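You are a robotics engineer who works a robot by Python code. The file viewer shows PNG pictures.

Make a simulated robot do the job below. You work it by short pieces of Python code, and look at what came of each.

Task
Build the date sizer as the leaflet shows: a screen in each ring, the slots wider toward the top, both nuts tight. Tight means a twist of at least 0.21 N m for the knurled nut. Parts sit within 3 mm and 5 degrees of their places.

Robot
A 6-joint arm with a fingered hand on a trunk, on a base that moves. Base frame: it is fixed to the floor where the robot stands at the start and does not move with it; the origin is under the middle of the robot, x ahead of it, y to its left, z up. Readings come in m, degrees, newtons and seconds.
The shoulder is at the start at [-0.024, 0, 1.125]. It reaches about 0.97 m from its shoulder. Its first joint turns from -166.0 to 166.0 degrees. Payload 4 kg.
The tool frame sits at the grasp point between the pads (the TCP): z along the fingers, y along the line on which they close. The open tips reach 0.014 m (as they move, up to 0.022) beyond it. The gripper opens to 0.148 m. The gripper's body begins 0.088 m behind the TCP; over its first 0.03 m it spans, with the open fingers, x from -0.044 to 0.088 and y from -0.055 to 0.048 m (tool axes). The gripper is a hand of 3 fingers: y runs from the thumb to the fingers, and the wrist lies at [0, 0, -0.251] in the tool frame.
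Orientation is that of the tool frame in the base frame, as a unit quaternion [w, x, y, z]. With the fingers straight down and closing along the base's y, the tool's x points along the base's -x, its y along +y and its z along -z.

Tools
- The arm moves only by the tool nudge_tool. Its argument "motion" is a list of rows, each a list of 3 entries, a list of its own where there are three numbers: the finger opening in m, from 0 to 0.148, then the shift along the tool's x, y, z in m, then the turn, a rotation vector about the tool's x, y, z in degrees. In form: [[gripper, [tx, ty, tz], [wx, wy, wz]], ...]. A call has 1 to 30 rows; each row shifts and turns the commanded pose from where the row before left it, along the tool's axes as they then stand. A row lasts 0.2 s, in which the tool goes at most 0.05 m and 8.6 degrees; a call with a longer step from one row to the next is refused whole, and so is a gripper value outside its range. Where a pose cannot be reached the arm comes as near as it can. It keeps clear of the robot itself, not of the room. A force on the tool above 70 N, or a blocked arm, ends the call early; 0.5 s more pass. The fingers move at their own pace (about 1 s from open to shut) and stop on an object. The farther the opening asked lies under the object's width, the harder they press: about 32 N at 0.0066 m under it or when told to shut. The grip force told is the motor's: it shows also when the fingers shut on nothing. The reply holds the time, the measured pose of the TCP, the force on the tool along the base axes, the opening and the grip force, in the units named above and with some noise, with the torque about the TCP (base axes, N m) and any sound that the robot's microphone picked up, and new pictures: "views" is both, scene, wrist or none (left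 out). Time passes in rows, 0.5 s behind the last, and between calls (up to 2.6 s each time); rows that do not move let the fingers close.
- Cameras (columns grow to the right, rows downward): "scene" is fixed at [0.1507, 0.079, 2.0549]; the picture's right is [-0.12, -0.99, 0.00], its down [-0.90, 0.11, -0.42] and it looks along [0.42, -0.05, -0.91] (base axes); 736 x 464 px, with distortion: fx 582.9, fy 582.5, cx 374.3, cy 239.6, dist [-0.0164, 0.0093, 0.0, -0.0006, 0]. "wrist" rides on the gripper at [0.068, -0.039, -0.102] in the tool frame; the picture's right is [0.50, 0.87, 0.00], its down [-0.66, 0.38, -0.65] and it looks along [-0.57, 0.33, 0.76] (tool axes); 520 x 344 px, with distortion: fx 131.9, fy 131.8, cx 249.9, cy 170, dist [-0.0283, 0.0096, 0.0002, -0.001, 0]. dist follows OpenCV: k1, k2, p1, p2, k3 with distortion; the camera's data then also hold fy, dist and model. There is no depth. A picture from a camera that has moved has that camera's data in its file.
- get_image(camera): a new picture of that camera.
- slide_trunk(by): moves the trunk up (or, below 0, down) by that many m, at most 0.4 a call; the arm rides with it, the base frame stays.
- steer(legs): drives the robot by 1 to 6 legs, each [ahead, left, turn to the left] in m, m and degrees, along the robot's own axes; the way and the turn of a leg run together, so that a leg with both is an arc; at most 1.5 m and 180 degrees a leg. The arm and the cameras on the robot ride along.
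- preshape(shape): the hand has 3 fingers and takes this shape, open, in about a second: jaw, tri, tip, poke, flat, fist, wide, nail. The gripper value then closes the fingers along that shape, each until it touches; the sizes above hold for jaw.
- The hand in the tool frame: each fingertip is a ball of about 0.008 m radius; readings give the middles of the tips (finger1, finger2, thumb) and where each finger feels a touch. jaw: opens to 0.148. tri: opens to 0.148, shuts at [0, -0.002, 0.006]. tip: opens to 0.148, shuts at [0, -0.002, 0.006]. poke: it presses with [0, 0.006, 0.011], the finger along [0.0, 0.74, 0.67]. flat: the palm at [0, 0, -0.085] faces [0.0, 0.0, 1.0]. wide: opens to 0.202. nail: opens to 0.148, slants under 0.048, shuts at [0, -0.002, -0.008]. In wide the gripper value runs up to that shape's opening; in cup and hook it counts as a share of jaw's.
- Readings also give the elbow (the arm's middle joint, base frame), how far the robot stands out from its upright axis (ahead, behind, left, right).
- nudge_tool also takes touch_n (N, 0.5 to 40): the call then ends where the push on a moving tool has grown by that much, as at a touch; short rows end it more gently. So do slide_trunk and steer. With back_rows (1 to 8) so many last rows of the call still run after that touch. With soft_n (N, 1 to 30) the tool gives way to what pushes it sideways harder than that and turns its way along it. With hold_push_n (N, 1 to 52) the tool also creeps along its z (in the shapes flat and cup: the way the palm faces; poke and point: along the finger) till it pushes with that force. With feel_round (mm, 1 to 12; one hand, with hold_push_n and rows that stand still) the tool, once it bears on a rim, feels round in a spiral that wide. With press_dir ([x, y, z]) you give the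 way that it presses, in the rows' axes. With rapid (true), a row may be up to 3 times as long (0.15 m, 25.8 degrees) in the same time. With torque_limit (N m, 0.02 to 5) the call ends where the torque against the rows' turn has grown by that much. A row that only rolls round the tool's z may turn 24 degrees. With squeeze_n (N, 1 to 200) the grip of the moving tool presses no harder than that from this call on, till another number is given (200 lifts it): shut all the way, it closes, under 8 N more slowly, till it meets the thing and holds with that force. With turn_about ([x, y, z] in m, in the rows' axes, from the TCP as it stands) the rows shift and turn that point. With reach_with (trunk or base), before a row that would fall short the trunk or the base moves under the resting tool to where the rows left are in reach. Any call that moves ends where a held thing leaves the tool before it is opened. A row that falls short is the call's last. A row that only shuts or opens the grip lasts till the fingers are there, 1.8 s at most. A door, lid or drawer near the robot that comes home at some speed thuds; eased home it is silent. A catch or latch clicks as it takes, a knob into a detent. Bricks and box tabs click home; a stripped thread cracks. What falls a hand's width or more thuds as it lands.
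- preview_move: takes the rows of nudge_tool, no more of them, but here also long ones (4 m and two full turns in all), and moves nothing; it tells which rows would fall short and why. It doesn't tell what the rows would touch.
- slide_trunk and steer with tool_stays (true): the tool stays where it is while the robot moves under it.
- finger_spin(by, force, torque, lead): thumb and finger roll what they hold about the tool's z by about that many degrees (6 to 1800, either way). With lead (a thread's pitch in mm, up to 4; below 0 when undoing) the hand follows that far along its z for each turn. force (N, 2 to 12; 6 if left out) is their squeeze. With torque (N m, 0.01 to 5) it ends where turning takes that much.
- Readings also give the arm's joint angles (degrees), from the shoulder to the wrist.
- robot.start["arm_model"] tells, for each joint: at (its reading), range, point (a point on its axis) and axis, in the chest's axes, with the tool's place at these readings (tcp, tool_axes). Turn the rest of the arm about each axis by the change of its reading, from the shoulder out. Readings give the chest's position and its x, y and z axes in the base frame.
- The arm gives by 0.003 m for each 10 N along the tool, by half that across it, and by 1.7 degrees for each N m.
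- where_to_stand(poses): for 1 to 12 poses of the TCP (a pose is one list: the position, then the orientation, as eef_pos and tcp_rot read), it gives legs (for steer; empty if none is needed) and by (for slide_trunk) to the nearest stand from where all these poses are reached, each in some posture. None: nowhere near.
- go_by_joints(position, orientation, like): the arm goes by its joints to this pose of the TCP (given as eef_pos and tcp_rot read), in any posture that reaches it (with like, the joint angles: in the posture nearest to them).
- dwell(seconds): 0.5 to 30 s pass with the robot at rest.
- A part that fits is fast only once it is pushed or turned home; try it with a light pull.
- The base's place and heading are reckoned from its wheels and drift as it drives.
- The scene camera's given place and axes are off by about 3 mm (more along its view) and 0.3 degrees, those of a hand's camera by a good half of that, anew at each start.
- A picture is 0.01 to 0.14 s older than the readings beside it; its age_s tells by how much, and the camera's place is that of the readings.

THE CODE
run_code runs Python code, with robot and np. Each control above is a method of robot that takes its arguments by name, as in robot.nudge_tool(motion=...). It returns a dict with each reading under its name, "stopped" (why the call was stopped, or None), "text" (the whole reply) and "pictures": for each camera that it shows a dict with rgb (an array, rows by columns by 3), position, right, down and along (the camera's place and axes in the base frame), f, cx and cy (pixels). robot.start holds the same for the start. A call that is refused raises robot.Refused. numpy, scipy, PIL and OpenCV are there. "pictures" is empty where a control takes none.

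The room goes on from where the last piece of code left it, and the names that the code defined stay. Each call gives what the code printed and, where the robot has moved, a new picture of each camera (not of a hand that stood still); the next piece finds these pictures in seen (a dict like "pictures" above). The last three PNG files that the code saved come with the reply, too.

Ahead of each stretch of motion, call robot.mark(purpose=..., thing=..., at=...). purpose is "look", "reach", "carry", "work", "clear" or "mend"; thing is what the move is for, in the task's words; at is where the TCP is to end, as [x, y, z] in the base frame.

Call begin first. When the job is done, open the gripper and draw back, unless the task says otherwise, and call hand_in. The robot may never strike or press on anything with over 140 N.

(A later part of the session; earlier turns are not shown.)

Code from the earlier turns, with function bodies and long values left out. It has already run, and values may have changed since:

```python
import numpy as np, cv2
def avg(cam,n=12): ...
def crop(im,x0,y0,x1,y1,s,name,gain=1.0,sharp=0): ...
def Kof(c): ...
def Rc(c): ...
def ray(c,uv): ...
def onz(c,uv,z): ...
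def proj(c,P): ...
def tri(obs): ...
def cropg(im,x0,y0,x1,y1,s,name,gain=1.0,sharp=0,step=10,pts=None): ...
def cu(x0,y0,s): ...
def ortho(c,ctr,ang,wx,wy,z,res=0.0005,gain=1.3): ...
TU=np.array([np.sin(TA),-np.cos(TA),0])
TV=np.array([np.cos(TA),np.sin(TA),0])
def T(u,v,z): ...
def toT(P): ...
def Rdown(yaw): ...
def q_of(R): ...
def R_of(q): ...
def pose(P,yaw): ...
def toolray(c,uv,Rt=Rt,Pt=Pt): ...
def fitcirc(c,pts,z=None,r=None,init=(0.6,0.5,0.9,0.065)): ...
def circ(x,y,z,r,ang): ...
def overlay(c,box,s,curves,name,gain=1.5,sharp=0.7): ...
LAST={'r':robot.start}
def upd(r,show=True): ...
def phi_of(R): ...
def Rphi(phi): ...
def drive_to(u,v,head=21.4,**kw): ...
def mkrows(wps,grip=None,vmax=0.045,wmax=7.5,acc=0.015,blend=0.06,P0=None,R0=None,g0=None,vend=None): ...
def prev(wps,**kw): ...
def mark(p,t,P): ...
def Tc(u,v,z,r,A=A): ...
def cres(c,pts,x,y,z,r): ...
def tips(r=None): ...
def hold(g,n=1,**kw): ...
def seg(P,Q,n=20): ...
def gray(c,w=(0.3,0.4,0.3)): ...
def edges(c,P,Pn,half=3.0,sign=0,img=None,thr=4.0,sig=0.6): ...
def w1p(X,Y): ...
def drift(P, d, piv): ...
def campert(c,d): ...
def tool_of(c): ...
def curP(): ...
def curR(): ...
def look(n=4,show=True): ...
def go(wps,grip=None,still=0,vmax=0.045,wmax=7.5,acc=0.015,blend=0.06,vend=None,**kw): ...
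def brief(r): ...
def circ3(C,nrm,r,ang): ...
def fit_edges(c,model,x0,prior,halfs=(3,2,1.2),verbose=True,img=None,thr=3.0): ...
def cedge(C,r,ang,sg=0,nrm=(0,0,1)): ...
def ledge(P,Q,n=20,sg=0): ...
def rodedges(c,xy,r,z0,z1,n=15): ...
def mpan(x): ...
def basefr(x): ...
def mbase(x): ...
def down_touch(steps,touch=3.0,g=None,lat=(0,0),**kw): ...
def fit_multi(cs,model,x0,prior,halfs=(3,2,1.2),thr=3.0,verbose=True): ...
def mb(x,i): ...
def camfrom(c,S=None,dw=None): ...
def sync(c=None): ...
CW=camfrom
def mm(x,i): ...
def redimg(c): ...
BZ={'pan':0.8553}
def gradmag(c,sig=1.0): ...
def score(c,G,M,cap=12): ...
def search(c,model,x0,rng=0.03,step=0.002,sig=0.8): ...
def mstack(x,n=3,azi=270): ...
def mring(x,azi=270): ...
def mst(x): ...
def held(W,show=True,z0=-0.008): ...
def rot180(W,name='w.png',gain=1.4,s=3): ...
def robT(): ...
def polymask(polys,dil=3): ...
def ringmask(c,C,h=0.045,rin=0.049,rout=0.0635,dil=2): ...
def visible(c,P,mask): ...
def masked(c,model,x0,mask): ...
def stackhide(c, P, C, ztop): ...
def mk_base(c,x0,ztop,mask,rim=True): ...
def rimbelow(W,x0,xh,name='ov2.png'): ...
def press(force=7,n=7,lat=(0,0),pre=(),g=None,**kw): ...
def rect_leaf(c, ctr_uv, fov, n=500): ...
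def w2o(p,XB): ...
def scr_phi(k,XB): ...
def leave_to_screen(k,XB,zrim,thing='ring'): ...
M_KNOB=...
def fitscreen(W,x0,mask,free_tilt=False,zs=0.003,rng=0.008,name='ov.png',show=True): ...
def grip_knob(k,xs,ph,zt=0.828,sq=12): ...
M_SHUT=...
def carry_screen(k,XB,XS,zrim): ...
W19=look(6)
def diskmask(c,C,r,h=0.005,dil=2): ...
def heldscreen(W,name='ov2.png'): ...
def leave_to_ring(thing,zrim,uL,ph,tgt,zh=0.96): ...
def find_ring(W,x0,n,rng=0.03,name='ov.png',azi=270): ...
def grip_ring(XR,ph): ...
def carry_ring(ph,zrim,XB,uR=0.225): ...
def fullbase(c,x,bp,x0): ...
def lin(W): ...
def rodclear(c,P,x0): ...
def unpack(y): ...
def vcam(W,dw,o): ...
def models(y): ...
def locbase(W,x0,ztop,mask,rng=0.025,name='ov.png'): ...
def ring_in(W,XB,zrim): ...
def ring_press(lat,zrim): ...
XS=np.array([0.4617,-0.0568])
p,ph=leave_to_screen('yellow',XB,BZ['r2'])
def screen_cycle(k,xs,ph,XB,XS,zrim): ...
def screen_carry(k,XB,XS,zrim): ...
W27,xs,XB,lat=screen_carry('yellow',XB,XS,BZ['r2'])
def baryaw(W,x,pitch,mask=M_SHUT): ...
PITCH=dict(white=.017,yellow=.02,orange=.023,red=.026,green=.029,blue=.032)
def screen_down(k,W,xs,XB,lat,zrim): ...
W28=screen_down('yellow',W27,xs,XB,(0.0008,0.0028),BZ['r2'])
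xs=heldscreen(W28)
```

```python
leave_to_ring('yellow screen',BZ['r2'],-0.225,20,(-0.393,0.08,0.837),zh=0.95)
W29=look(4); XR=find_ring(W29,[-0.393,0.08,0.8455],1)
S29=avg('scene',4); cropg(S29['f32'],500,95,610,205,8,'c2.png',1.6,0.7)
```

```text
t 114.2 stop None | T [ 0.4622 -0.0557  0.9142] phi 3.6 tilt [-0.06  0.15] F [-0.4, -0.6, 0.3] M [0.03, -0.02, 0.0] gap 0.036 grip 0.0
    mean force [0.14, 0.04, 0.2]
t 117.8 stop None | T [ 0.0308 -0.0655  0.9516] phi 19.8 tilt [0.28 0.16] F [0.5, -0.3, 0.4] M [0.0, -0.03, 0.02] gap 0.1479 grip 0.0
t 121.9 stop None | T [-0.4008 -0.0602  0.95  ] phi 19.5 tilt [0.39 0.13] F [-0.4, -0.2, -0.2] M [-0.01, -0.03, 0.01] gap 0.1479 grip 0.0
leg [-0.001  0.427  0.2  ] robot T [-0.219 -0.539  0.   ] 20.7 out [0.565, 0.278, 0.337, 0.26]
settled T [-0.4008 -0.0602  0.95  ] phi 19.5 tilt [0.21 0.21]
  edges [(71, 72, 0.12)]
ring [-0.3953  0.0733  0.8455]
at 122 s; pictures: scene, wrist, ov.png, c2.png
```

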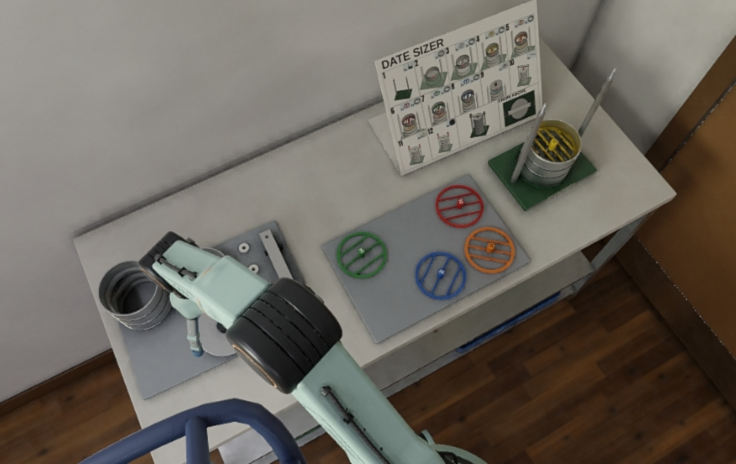

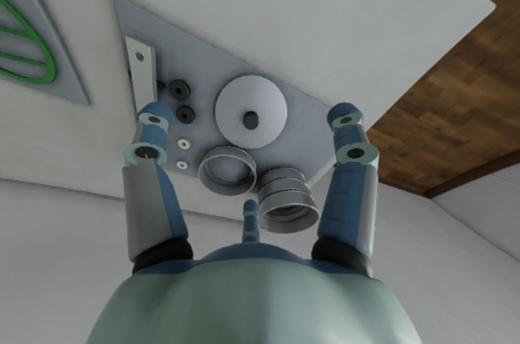

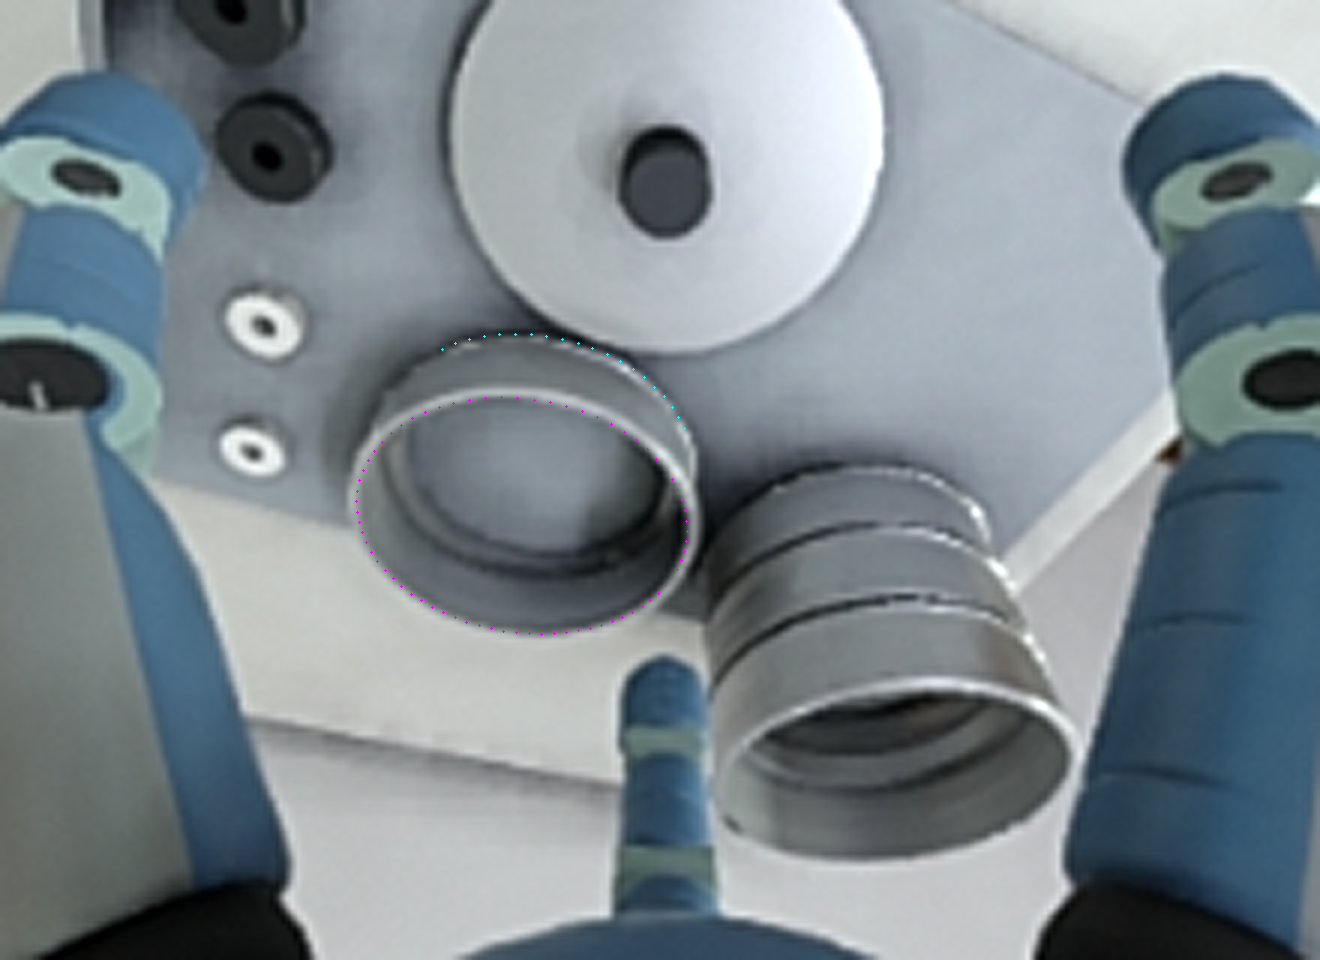

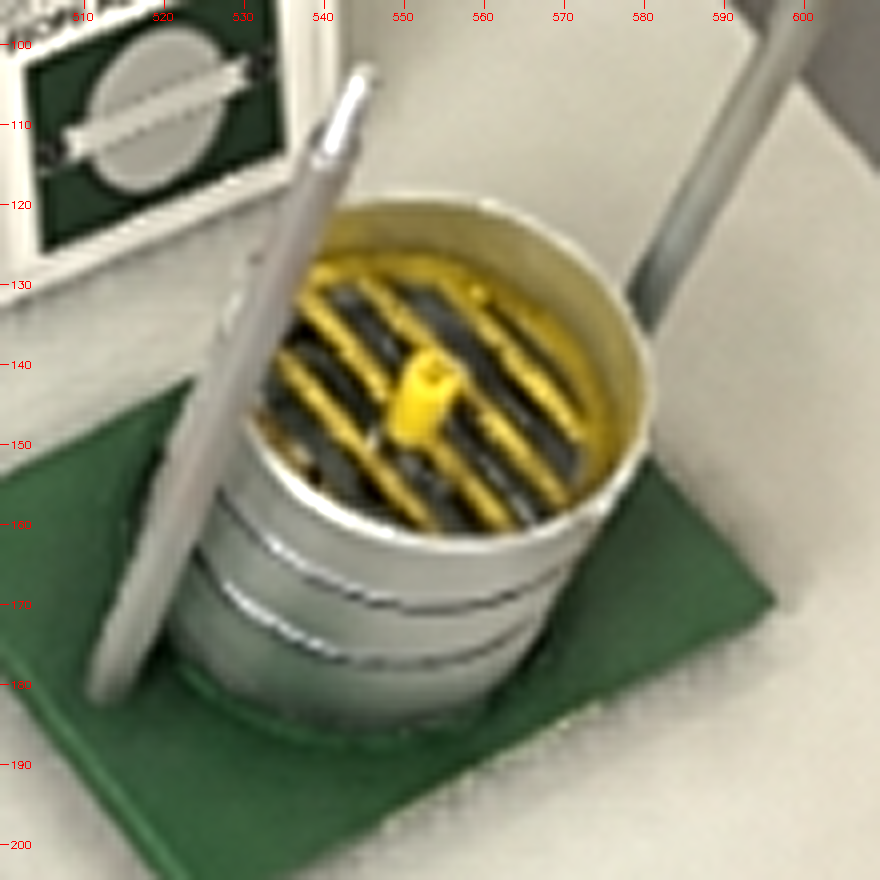

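```python
grip_ring(XR,20)
W30,xh,XB=carry_ring(20,BZ['r2'],XB)
assert abs(XB[0]-0.461)<0.02 and abs(XB[1]+0.057)<0.02
```

```text
t 124.1 stop None | T [-0.3952  0.0737  0.8389] phi 20.0 tilt [ 0.11 -0.03] F [-0.3, 0.6, 0.1] M [0.01, -0.04, 0.04] gap 0.1479 grip 0.0
   err [ 0.0015 -0.0004  0.0014]
t 125.4 stop None | T [-0.3955  0.0733  0.8373] phi 20.0 tilt [ 0.22 -0.06] F [0.1, 0.2, 1.2] M [-0.07, -0.01, -0.04] gap 0.1204 grip 18.1
    mean force [0.06, 0.24, 0.03]
    touch [[0.0542, 0.0301, 0.0054], [-0.0533, 0.0292, 0.0062], [0.0, -0.0639, -0.0003]]
[ 0.0005 -0.0015  0.0664]
t 129.5 stop None | T [ 0.0186 -0.1907  0.9947] phi 1.3 tilt [-0.56 -0.12] F [0.3, -0.7, -1.2] M [0.03, 0.02, 0.02] gap 0.1203 grip 17.8
    touch [[0.0536, 0.029, 0.007], [-0.0531, 0.0276, 0.0076], [-0.0006, -0.0646, -0.0023]]
t 133.6 stop None | T [ 0.4589 -0.1892  0.9936] phi 1.7 tilt [-0.46 -0.17] F [0.3, 0.7, -1.7] M [0.03, 0.02, -0.03] gap 0.1205 grip 18.0
    touch [[0.054, 0.0265, 0.007], [-0.053, 0.0275, 0.0072], [0.0001, -0.0658, -0.004]]
leg [ 0.002 -0.433  0.7  ] robot T [ 0.2273 -0.5344  0.    ] 21.3 out [0.432, 0.278, 0.334, 0.311]
settled T [ 0.4589 -0.1892  0.9936] phi 1.6 tilt [-0.52 -0.09]
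held ring [ 0.4617 -0.1929  1.0015 -0.0176  0.0324] tips [ 0.4631 -0.1923  1.0016] rel TCP [ 0.0028 -0.0037  0.0079]
  edges [(33, 36, 0.06), (16, 19, 0.28), (17, 19, 0.22), (16, 16, 0.56), (14, 14, 0.14)]
base [ 0.4623 -0.0565  1.2458]
at 134 s; pictures: scene, wrist, ov.png
```

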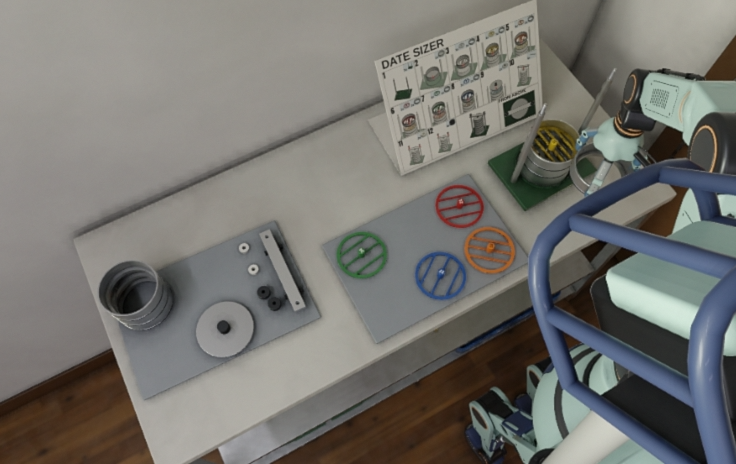

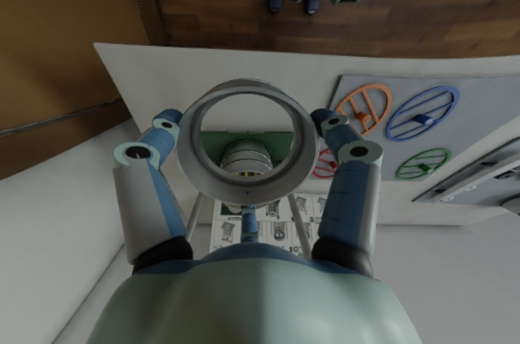

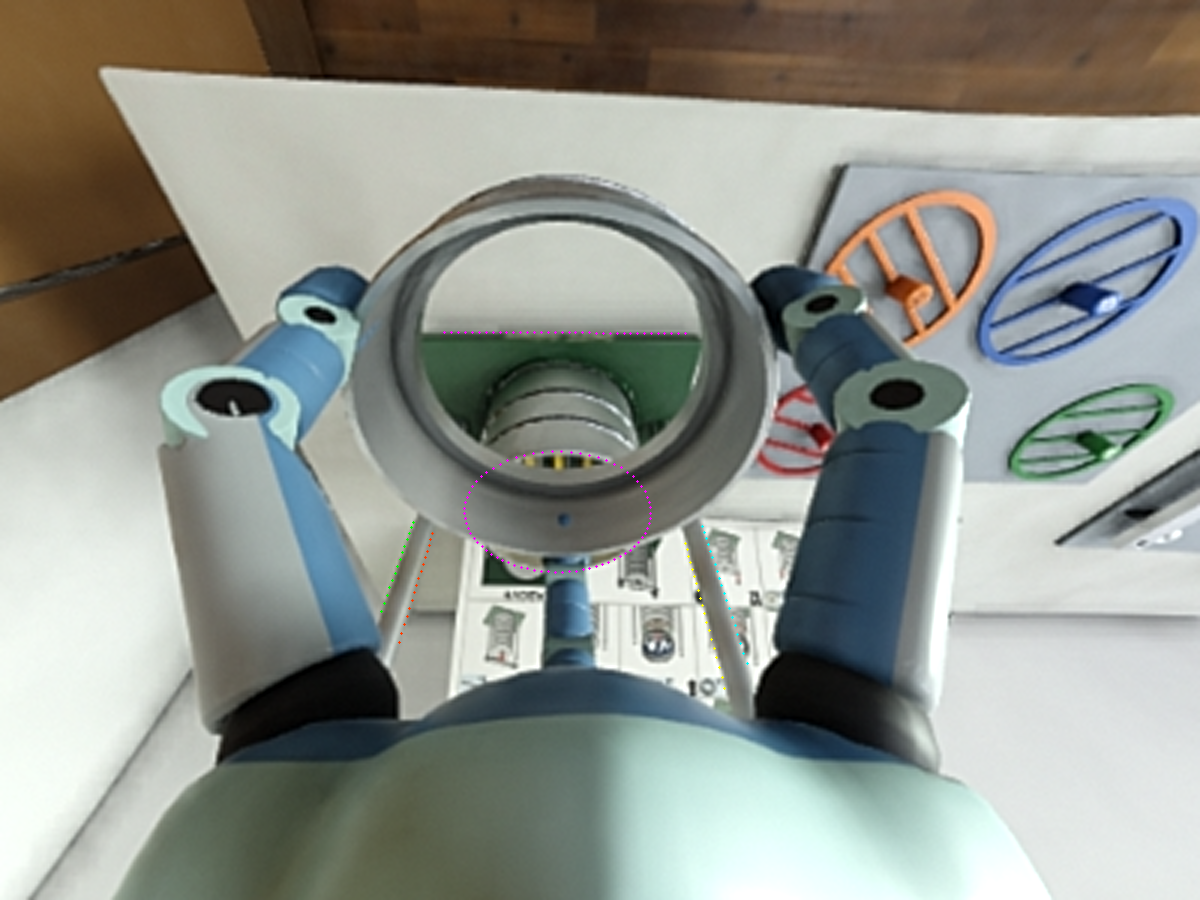

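```python
W31,xh,XB,lat=ring_in(W30,XB,BZ['r2'])
assert np.hypot(*lat)<0.004
W32,xh=ring_press(lat*0.8,BZ['r2'])
S32=avg('scene',4); cropg(S32['f32'],500,85,620,205,7,'c2.png',1.6,0.7)
```

```text
t 135.6 stop None | T [ 0.4589 -0.0531  0.97  ] phi 1.1 tilt [-0.21  0.1 ] F [0.4, 0.1, -1.2] M [0.02, -0.04, 0.01] gap 0.1207 grip 17.6
    touch [[0.055, 0.0262, 0.0074], [-0.0529, 0.0259, 0.0074], [-0.0001, -0.0663, -0.0041]]
settled T [ 0.4589 -0.0531  0.97  ] phi 1.1 tilt [-0.2  -0.05]
held ring [ 0.4617 -0.057   0.9776 -0.0206  0.0262] tips [ 0.4632 -0.0562  0.978 ] rel TCP [ 0.0029 -0.0039  0.0076]
  edges [(40, 40, 0.1), (13, 13, 0.09), (3, 12, 0.39), (9, 10, 0.19), (7, 7, 0.01), (9, 9, 0.19), (10, 10, 0.05)]
base [ 0.4622 -0.0565  1.0728]
lat [0.    0.001]
t 137.9 stop None | T [ 0.4595 -0.0511  0.9485] phi 1.3 tilt [-0.26  0.25] F [0.0, -1.0, 5.1] M [0.07, 0.0, -0.01] gap 0.1207 grip 17.8
    mean force [-0.17, -0.12, 1.14]
    touch [[0.0541, 0.0259, 0.0063], [-0.0529, 0.0265, 0.0072], [0.0002, -0.0675, -0.0036]]
   F uv [ 0.05 -0.2   1.14] M uv [0.03 0.07]
settled T [ 0.4595 -0.0511  0.9485] phi 1.1 tilt [-0.22  0.13]
held ring [ 0.4626 -0.0551  0.9567 -0.0186  0.0267] tips [ 0.4642 -0.054   0.9565] rel TCP [ 0.0031 -0.004   0.0082]
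rise 0.0337 F [0.0, -1.0, 5.1] M [0.07, 0.0, -0.01]
at 138 s; pictures: scene, wrist, ov.png, c2.png
```

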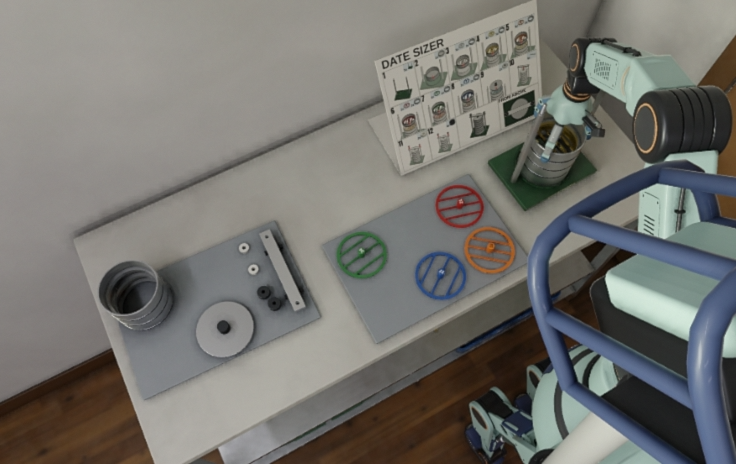

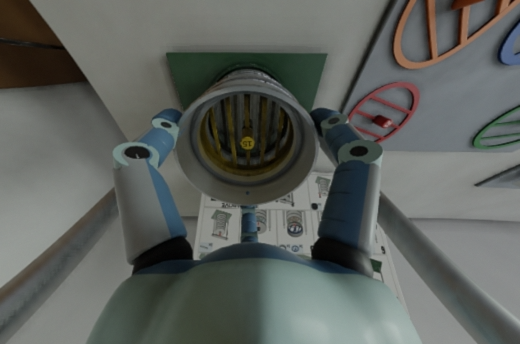

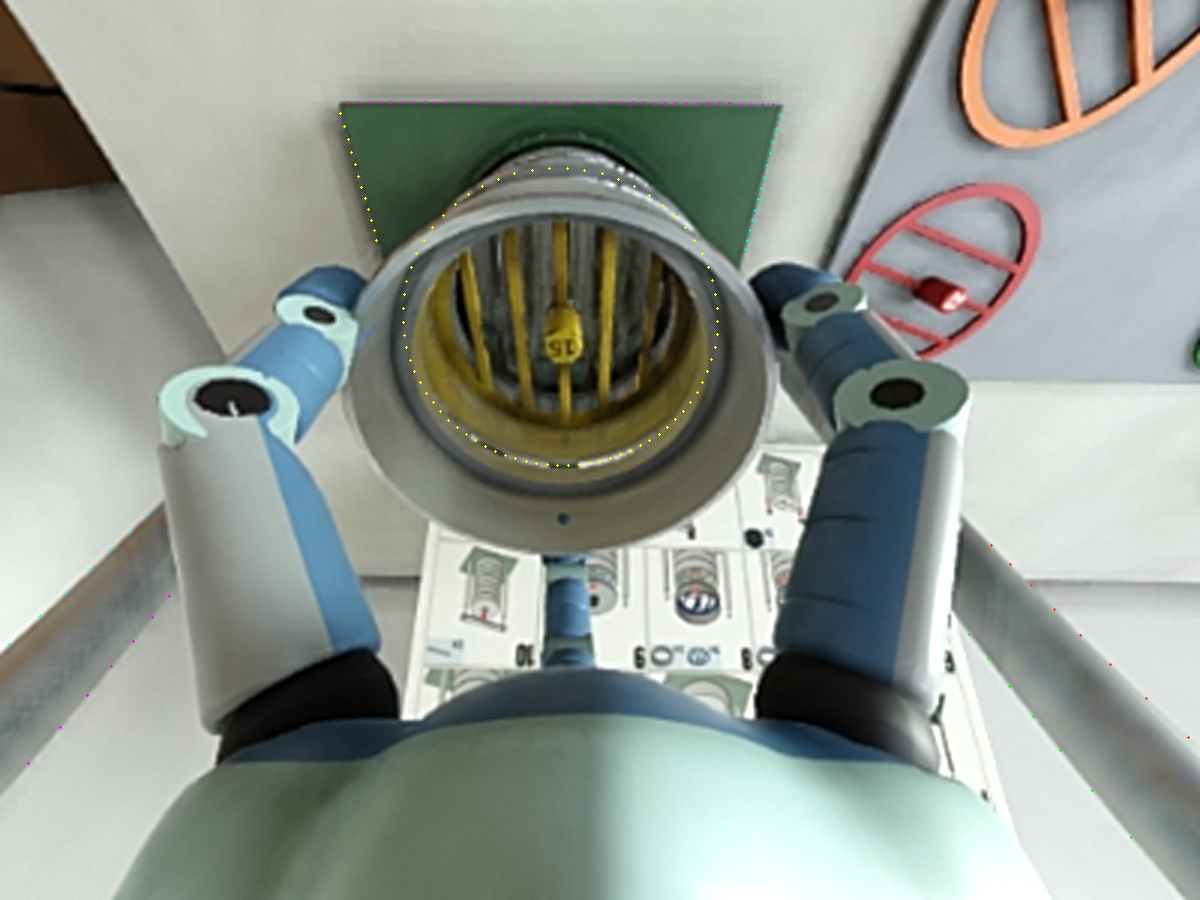

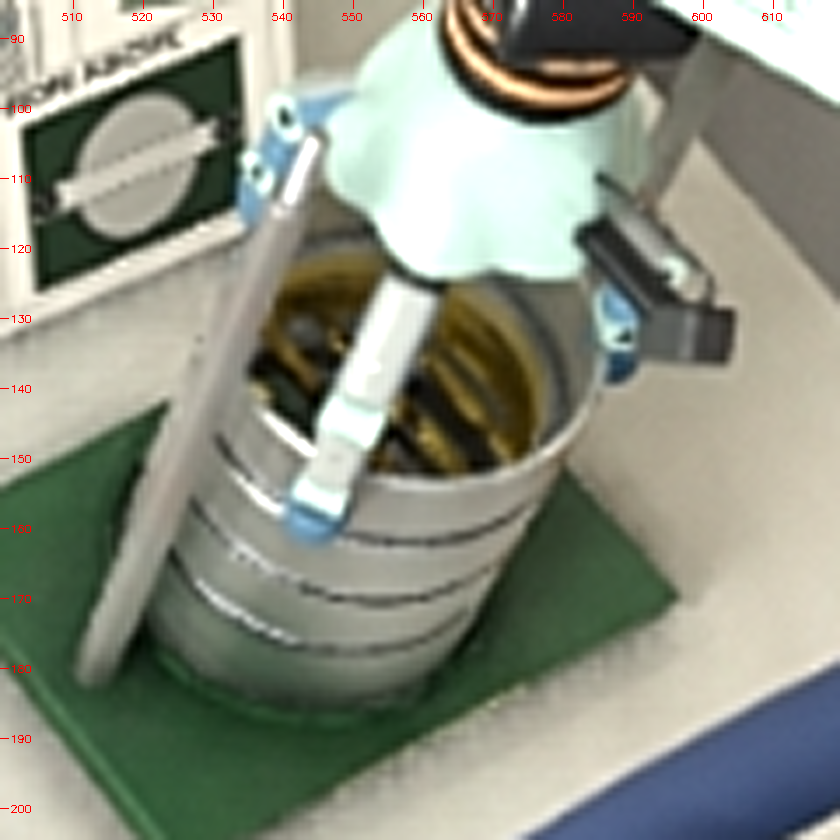

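```python
BZ['r3']=0.957; XS=np.array([0.4625,-0.0555])
p,ph=leave_to_screen('orange',XB,BZ['r3'])
W33=look(5); xs=fitscreen(W33,[p[0],p[1],0.8095],M_KNOB,zs=0.001); print(p,ph)
```

```text
t 140.2 stop None | T [ 0.4595 -0.0513  0.9488] phi 1.3 tilt [-0.26  0.25] F [-0.1, 0.6, 0.5] M [0.01, -0.04, -0.01] gap 0.1425 grip 0.0
    mean force [0.09, -0.33, 0.1]
t 143.5 stop None | T [ 0.2213 -0.1823  0.863 ] phi 49.4 tilt [ 0.45 -0.24] F [-0.6, -0.3, 1.3] M [-0.01, 0.01, -0.03] gap 0.0523 grip 0.1
settled T [ 0.2213 -0.1823  0.863 ] phi 49.4 tilt [ 0.37 -0.36]
  edges [(56, 56, 0.11), (30, 58, 0.41)]
screen [ 2.209e-01 -1.795e-01  8.097e-01 -0.000e+00  1.000e-04] rel TCP [-0.0004  0.0028 -0.0533]
[ 0.2200261  -0.18249322] 49.27275647245617
at 144 s; pictures: scene, wrist, ov.png
```

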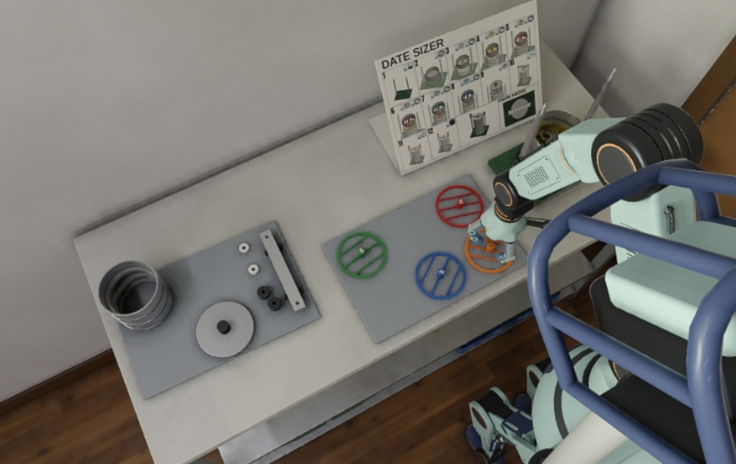

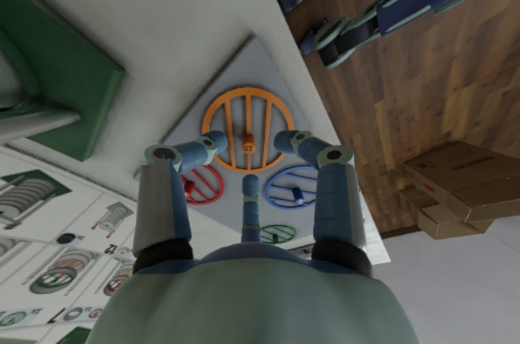

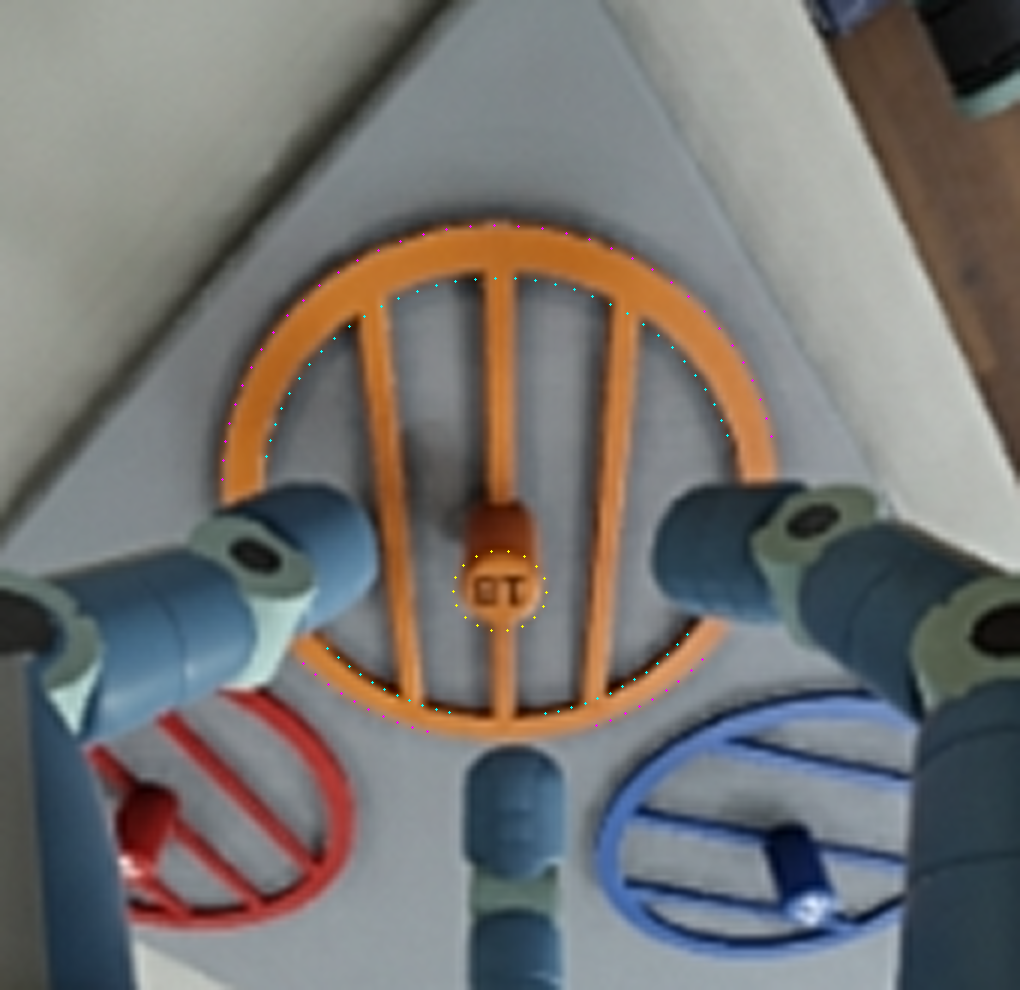

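```python
c=CW(W33)
for uv,z in [((440,240),0),((403,205),0),((520,205),0),((403,165),0.3),((460,142),0.3),((403,165),0.45)]: print(uv,z,toT(onz(c,uv,z)).round(2))
def carry_screen(k,XB,XS,zrim):
    P=toT(curP()); ph0=phi_of(curR()); ph=XB[2]; rel=Rphi(ph).apply([*tips()[0][:2],0]); tg=np.array([XS[0]-rel@TU,XS[1]-rel@TV+0.0007])
    mark('carry',k+' screen',T(tg[0],tg[1],zrim-0.008))
    zc=zrim+0.045; vf=XS[1]-0.10
    z1=0.885 if P[1]<vf or P[0]<0.15 else 0.90
    mid=[(T(P[0]+0.035,vf+0.02,0.93),ph0+0.3*(ph-ph0))] if (P[0]>0.15 and P[1]>vf) else []
    wp=[(T(P[0],P[1],0.885),ph0)]+mid+[(T(0.335,vf-0.005,0.885+0.7*(zc-0.885)),ph0+0.8*(ph-ph0)),(T(tg[0],vf,zc),ph),(T(tg[0],tg[1],zc),ph),(T(tg[0],tg[1],zrim+0.031),ph)]
    return go(wp,grip=0.0,blend=0.05,acc=0.011,vmax=0.04,vend=0.003)
grip_knob('orange',xs,ph)
W34,xs,XB,lat=screen_carry('orange',XB,XS,BZ['r3'])
```

```text
(440, 240) 0 [-3.92 -1.26  0.  ]
(403, 205) 0 [-2.09 -0.82  0.  ]
(520, 205) 0 [-2.9  -1.82  0.  ]
(403, 165) 0.3 [-0.78 -0.66  0.3 ]
(460, 142) 0.3 [-0.78 -0.91  0.3 ]
(403, 165) 0.45 [-0.54 -0.57  0.45]
t 144.7 stop None | T [ 0.2183 -0.1808  0.8286] phi 49.3 tilt [-0.   -0.11] F [0.3, -0.3, -0.5] M [0.0, -0.03, 0.01] gap 0.0525 grip 0.1
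t 146.8 stop None | T [ 0.2182 -0.1809  0.8286] phi 49.3 tilt [0. 0.] F [0.2, 0.5, -0.3] M [-0.02, 0.02, 0.0] gap 0.0162 grip 6.4
    mean force [0.06, -0.05, 0.12]
    touch [[0.0022, 0.0027, 0.0037], [-0.0122, 0.0051, 0.0045], [-0.0023, -0.0048, 0.0048]]
[-0.005   0.002   0.0143] [[0.0091, 0.0041, 0.0048], [-0.0169, 0.0099, 0.0051], [0.0, -0.0114, 0.0041]]
t 150.5 stop None | T [ 0.4637 -0.0627  0.9907] phi 0.7 tilt [0.04 0.36] F [0.1, -0.4, 1.2] M [-0.05, 0.0, 0.0] gap 0.0138 grip 8.5
    touch [[0.0024, 0.0037, 0.0035], [-0.0134, 0.0063, 0.0048], [-0.0027, -0.0045, 0.0048]]
settled T [ 0.4637 -0.0627  0.9907] phi 1.0 tilt [0.03 0.3 ]
held screen [ 4.642e-01 -5.820e-02  9.722e-01  8.000e-04 -1.410e-02] tips [ 0.4648 -0.0563  0.9857]
  edges [(40, 40, 0.5), (16, 16, 0.05), (3, 16, 0.13), (44, 45, 0.11), (21, 21, 0.26), (10, 10, 0.0), (44, 48, 0.09)]
base [ 0.4617 -0.0551  1.3757]
lat by base [-0.0025  0.0031] by ring [-0.0017  0.0027]
at 150 s; pictures: scene, wrist, ov2.png, ov.png
```

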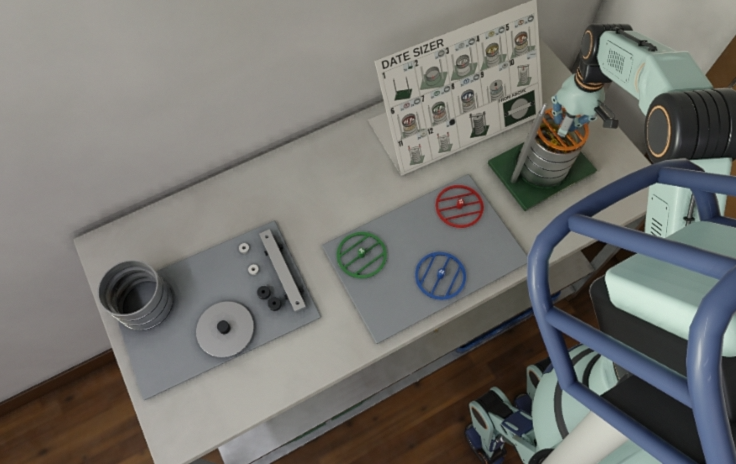

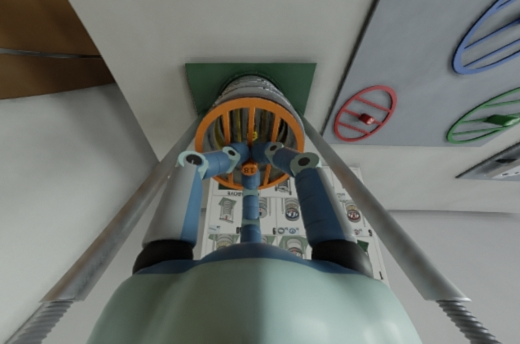

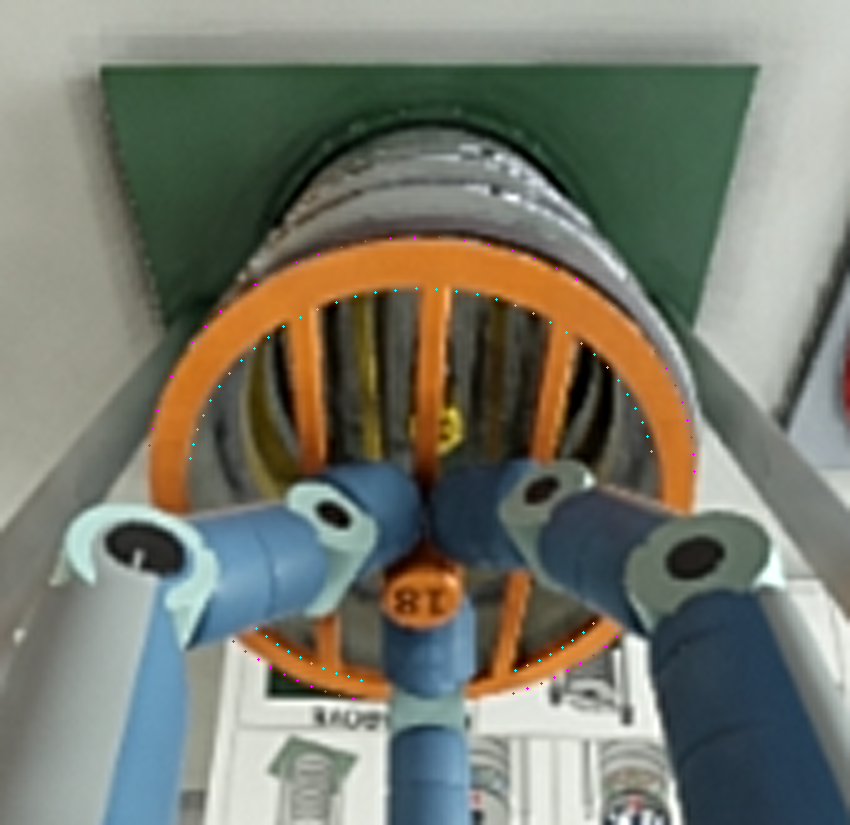

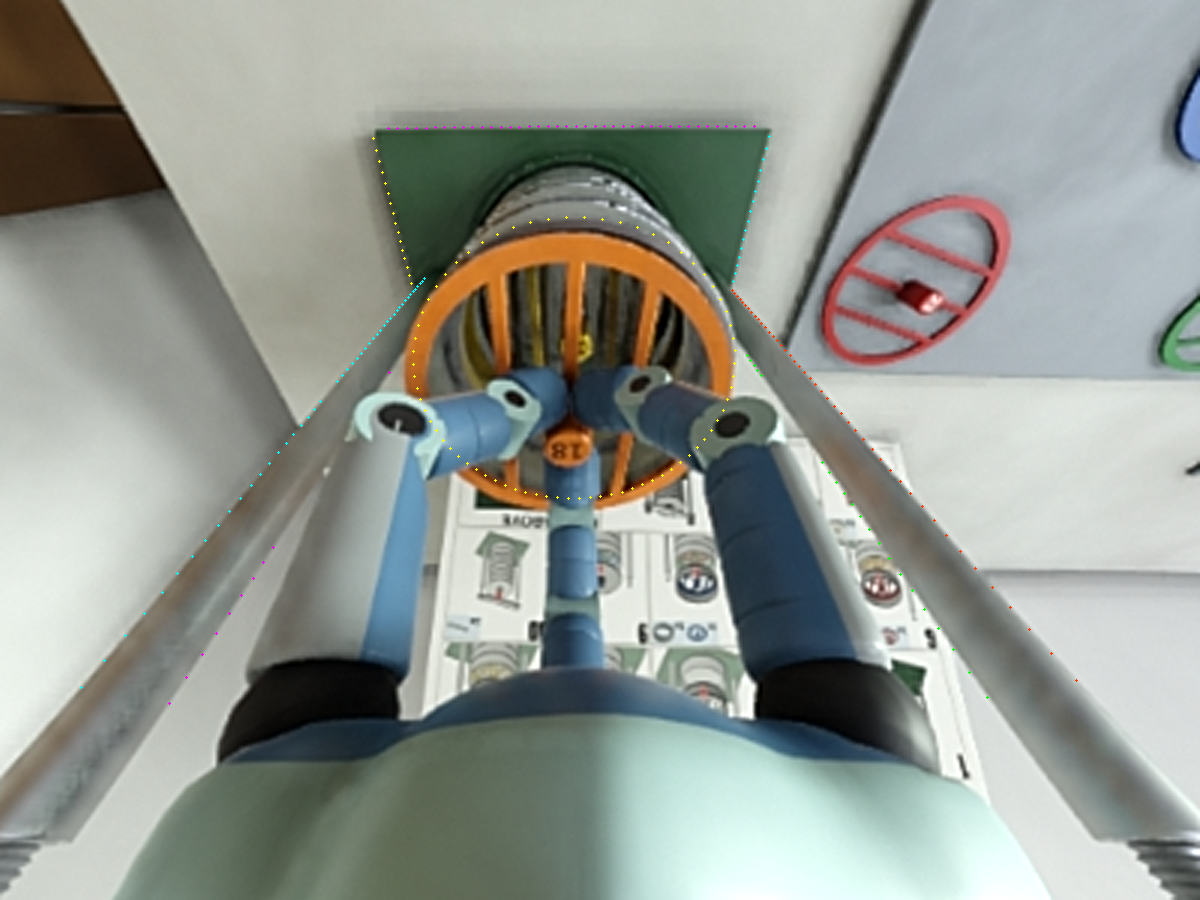

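```python
W35=screen_down('orange',W34,xs,XB,(-0.0005,0.001),BZ['r3']); xs=heldscreen(W35); print(baryaw(W35,xs,.023))
```

```text
turn 2.8756995169293633
t 153.4 stop None | T [ 0.4626 -0.0619  0.9534] phi 3.8 tilt [0.03 0.36] F [0.3, -0.1, 0.3] M [-0.01, 0.0, 0.04] gap 0.0143 grip 8.6
    mean force [-0.01, -0.03, -0.26]
    touch [[0.002, 0.0027, 0.0043], [-0.0135, 0.0059, 0.0048], [-0.0032, -0.0051, 0.0051]]
depth -0.0036
settled T [ 0.4626 -0.0619  0.9534] phi 3.9 tilt [-0.1   0.26]
held screen [ 0.4634 -0.056   0.938   0.0049 -0.0066] tips [ 0.4643 -0.0556  0.9484]
0.75
at 153 s; pictures: scene, wrist, ov2.png
```

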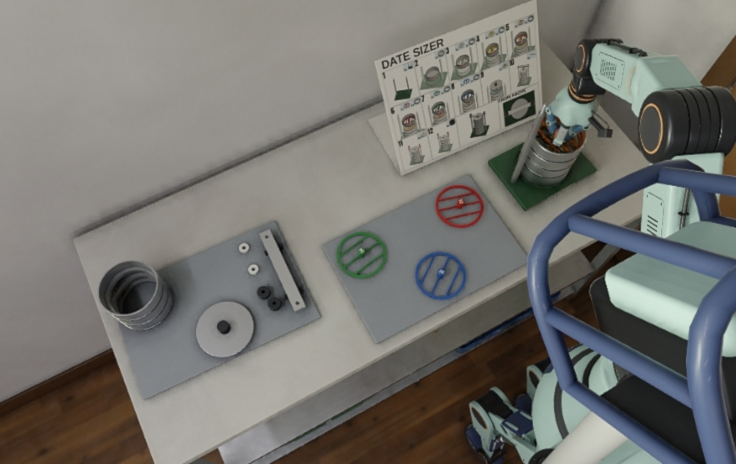

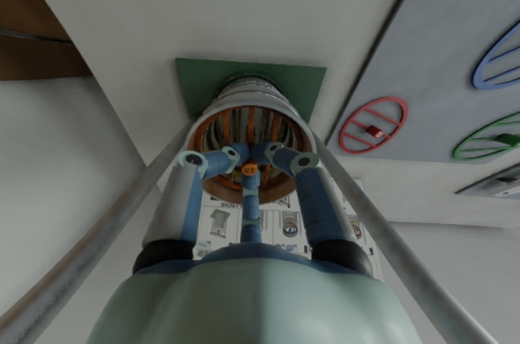

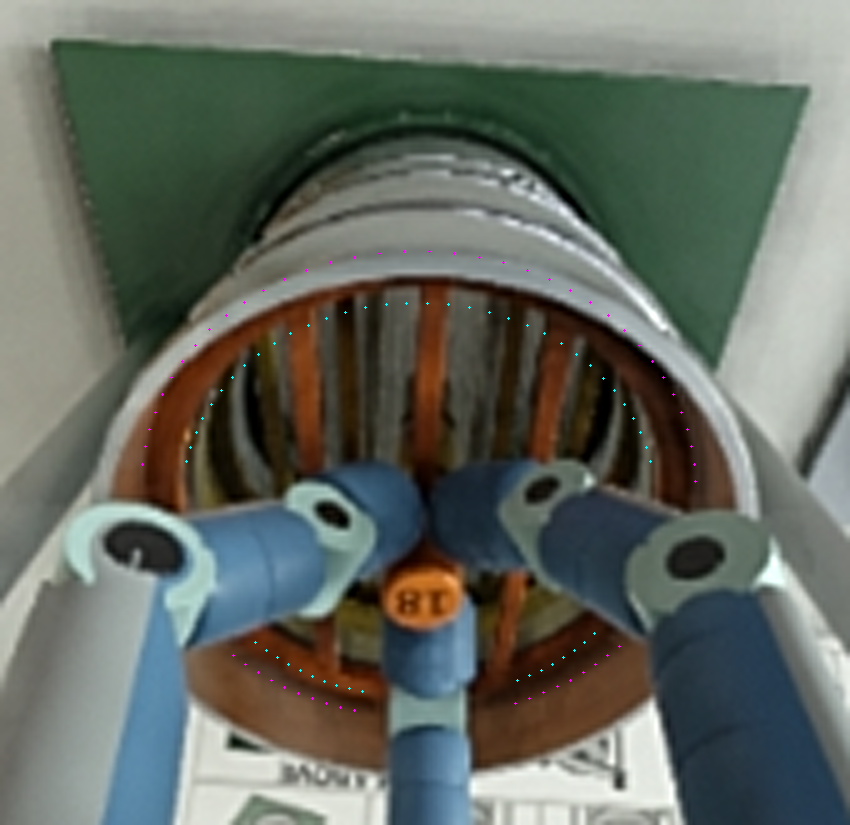

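```python
r=press(4,4,(0,0),pre=(0.0015,))
d=toT(r['eef_pos'])[2]-BZ['r3']; print('depth',d); assert d<-0.006
prev([(curP()+[0,0,0.05],None),(T(0.45,-0.18,1.0),0),(T(0.03,-0.065,0.97),10)])
leave_to_ring('orange screen',BZ['r3'],-0.37,10,(-0.535,0.081,0.905),zh=0.975)
W36=look(4); XR=find_ring(W36,[-0.535,0.081,0.9135],3)
S36=avg('scene',4); cropg(S36['f32'],500,85,620,205,7,'c2.png',1.6,0.7)
prev([(T(XR[0],XR[1],0.96),10),(T(XR[0],XR[1],0.905),10)])
```

```text
t 154.9 stop None | T [ 0.4629 -0.0626  0.947 ] phi 3.9 tilt [0.08 0.47] F [-0.2, 0.3, 3.6] M [0.0, -0.03, 0.01] gap 0.0141 grip 12.4
    mean force [0.4, 0.0, 1.65]
    touch [[0.002, 0.0034, 0.0042], [-0.0118, 0.0056, 0.0033], [-0.0022, -0.0057, 0.0044]]
   F uv [0.15 0.37 1.65] M uv [ 0.03 -0.01]
depth -0.010000000000000009
16 every row is in reach
fingertips at the last pose, as now bent (base frame): [[0.695, -0.048, 0.958], [0.718, -0.042, 0.958], [0.702, -0.062, 0.957]]
t 156.5 stop None | T [ 0.4628 -0.0627  0.947 ] phi 3.8 tilt [-0.01  0.26] F [-0.2, -0.7, 0.7] M [0.02, 0.0, 0.0] gap 0.0366 grip 0.0
    mean force [-0.11, -0.11, 0.25]
t 160.2 stop None | T [ 0.0461 -0.0637  0.9735] phi 10.1 tilt [0.04 0.11] F [0.1, 0.1, 0.2] M [-0.01, -0.01, 0.01] gap 0.1479 grip 0.0
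t 165.6 stop None | T [-0.5455 -0.0613  0.9742] phi 9.3 tilt [0. 0.] F [0.4, -0.1, -0.3] M [-0.02, 0.03, 0.02] gap 0.1479 grip 0.0
leg [-0.006  0.582  0.1  ] robot T [-0.3757 -0.5389  0.    ] 20.6 out [0.567, 0.278, 0.336, 0.26]
settled T [-0.5455 -0.0613  0.9742] phi 9.3 tilt [0.03 0.01]
  edges [(49, 57, 0.1)]
ring [-0.5404  0.0855  0.9136]
7 every row is in reach
fingertips at the last pose, as now bent (base frame): [[0.56, 0.573, 0.899], [0.702, 0.577, 0.899], [0.634, 0.452, 0.899]]
at 166 s; pictures: scene, wrist, ov.png, c2.png
```

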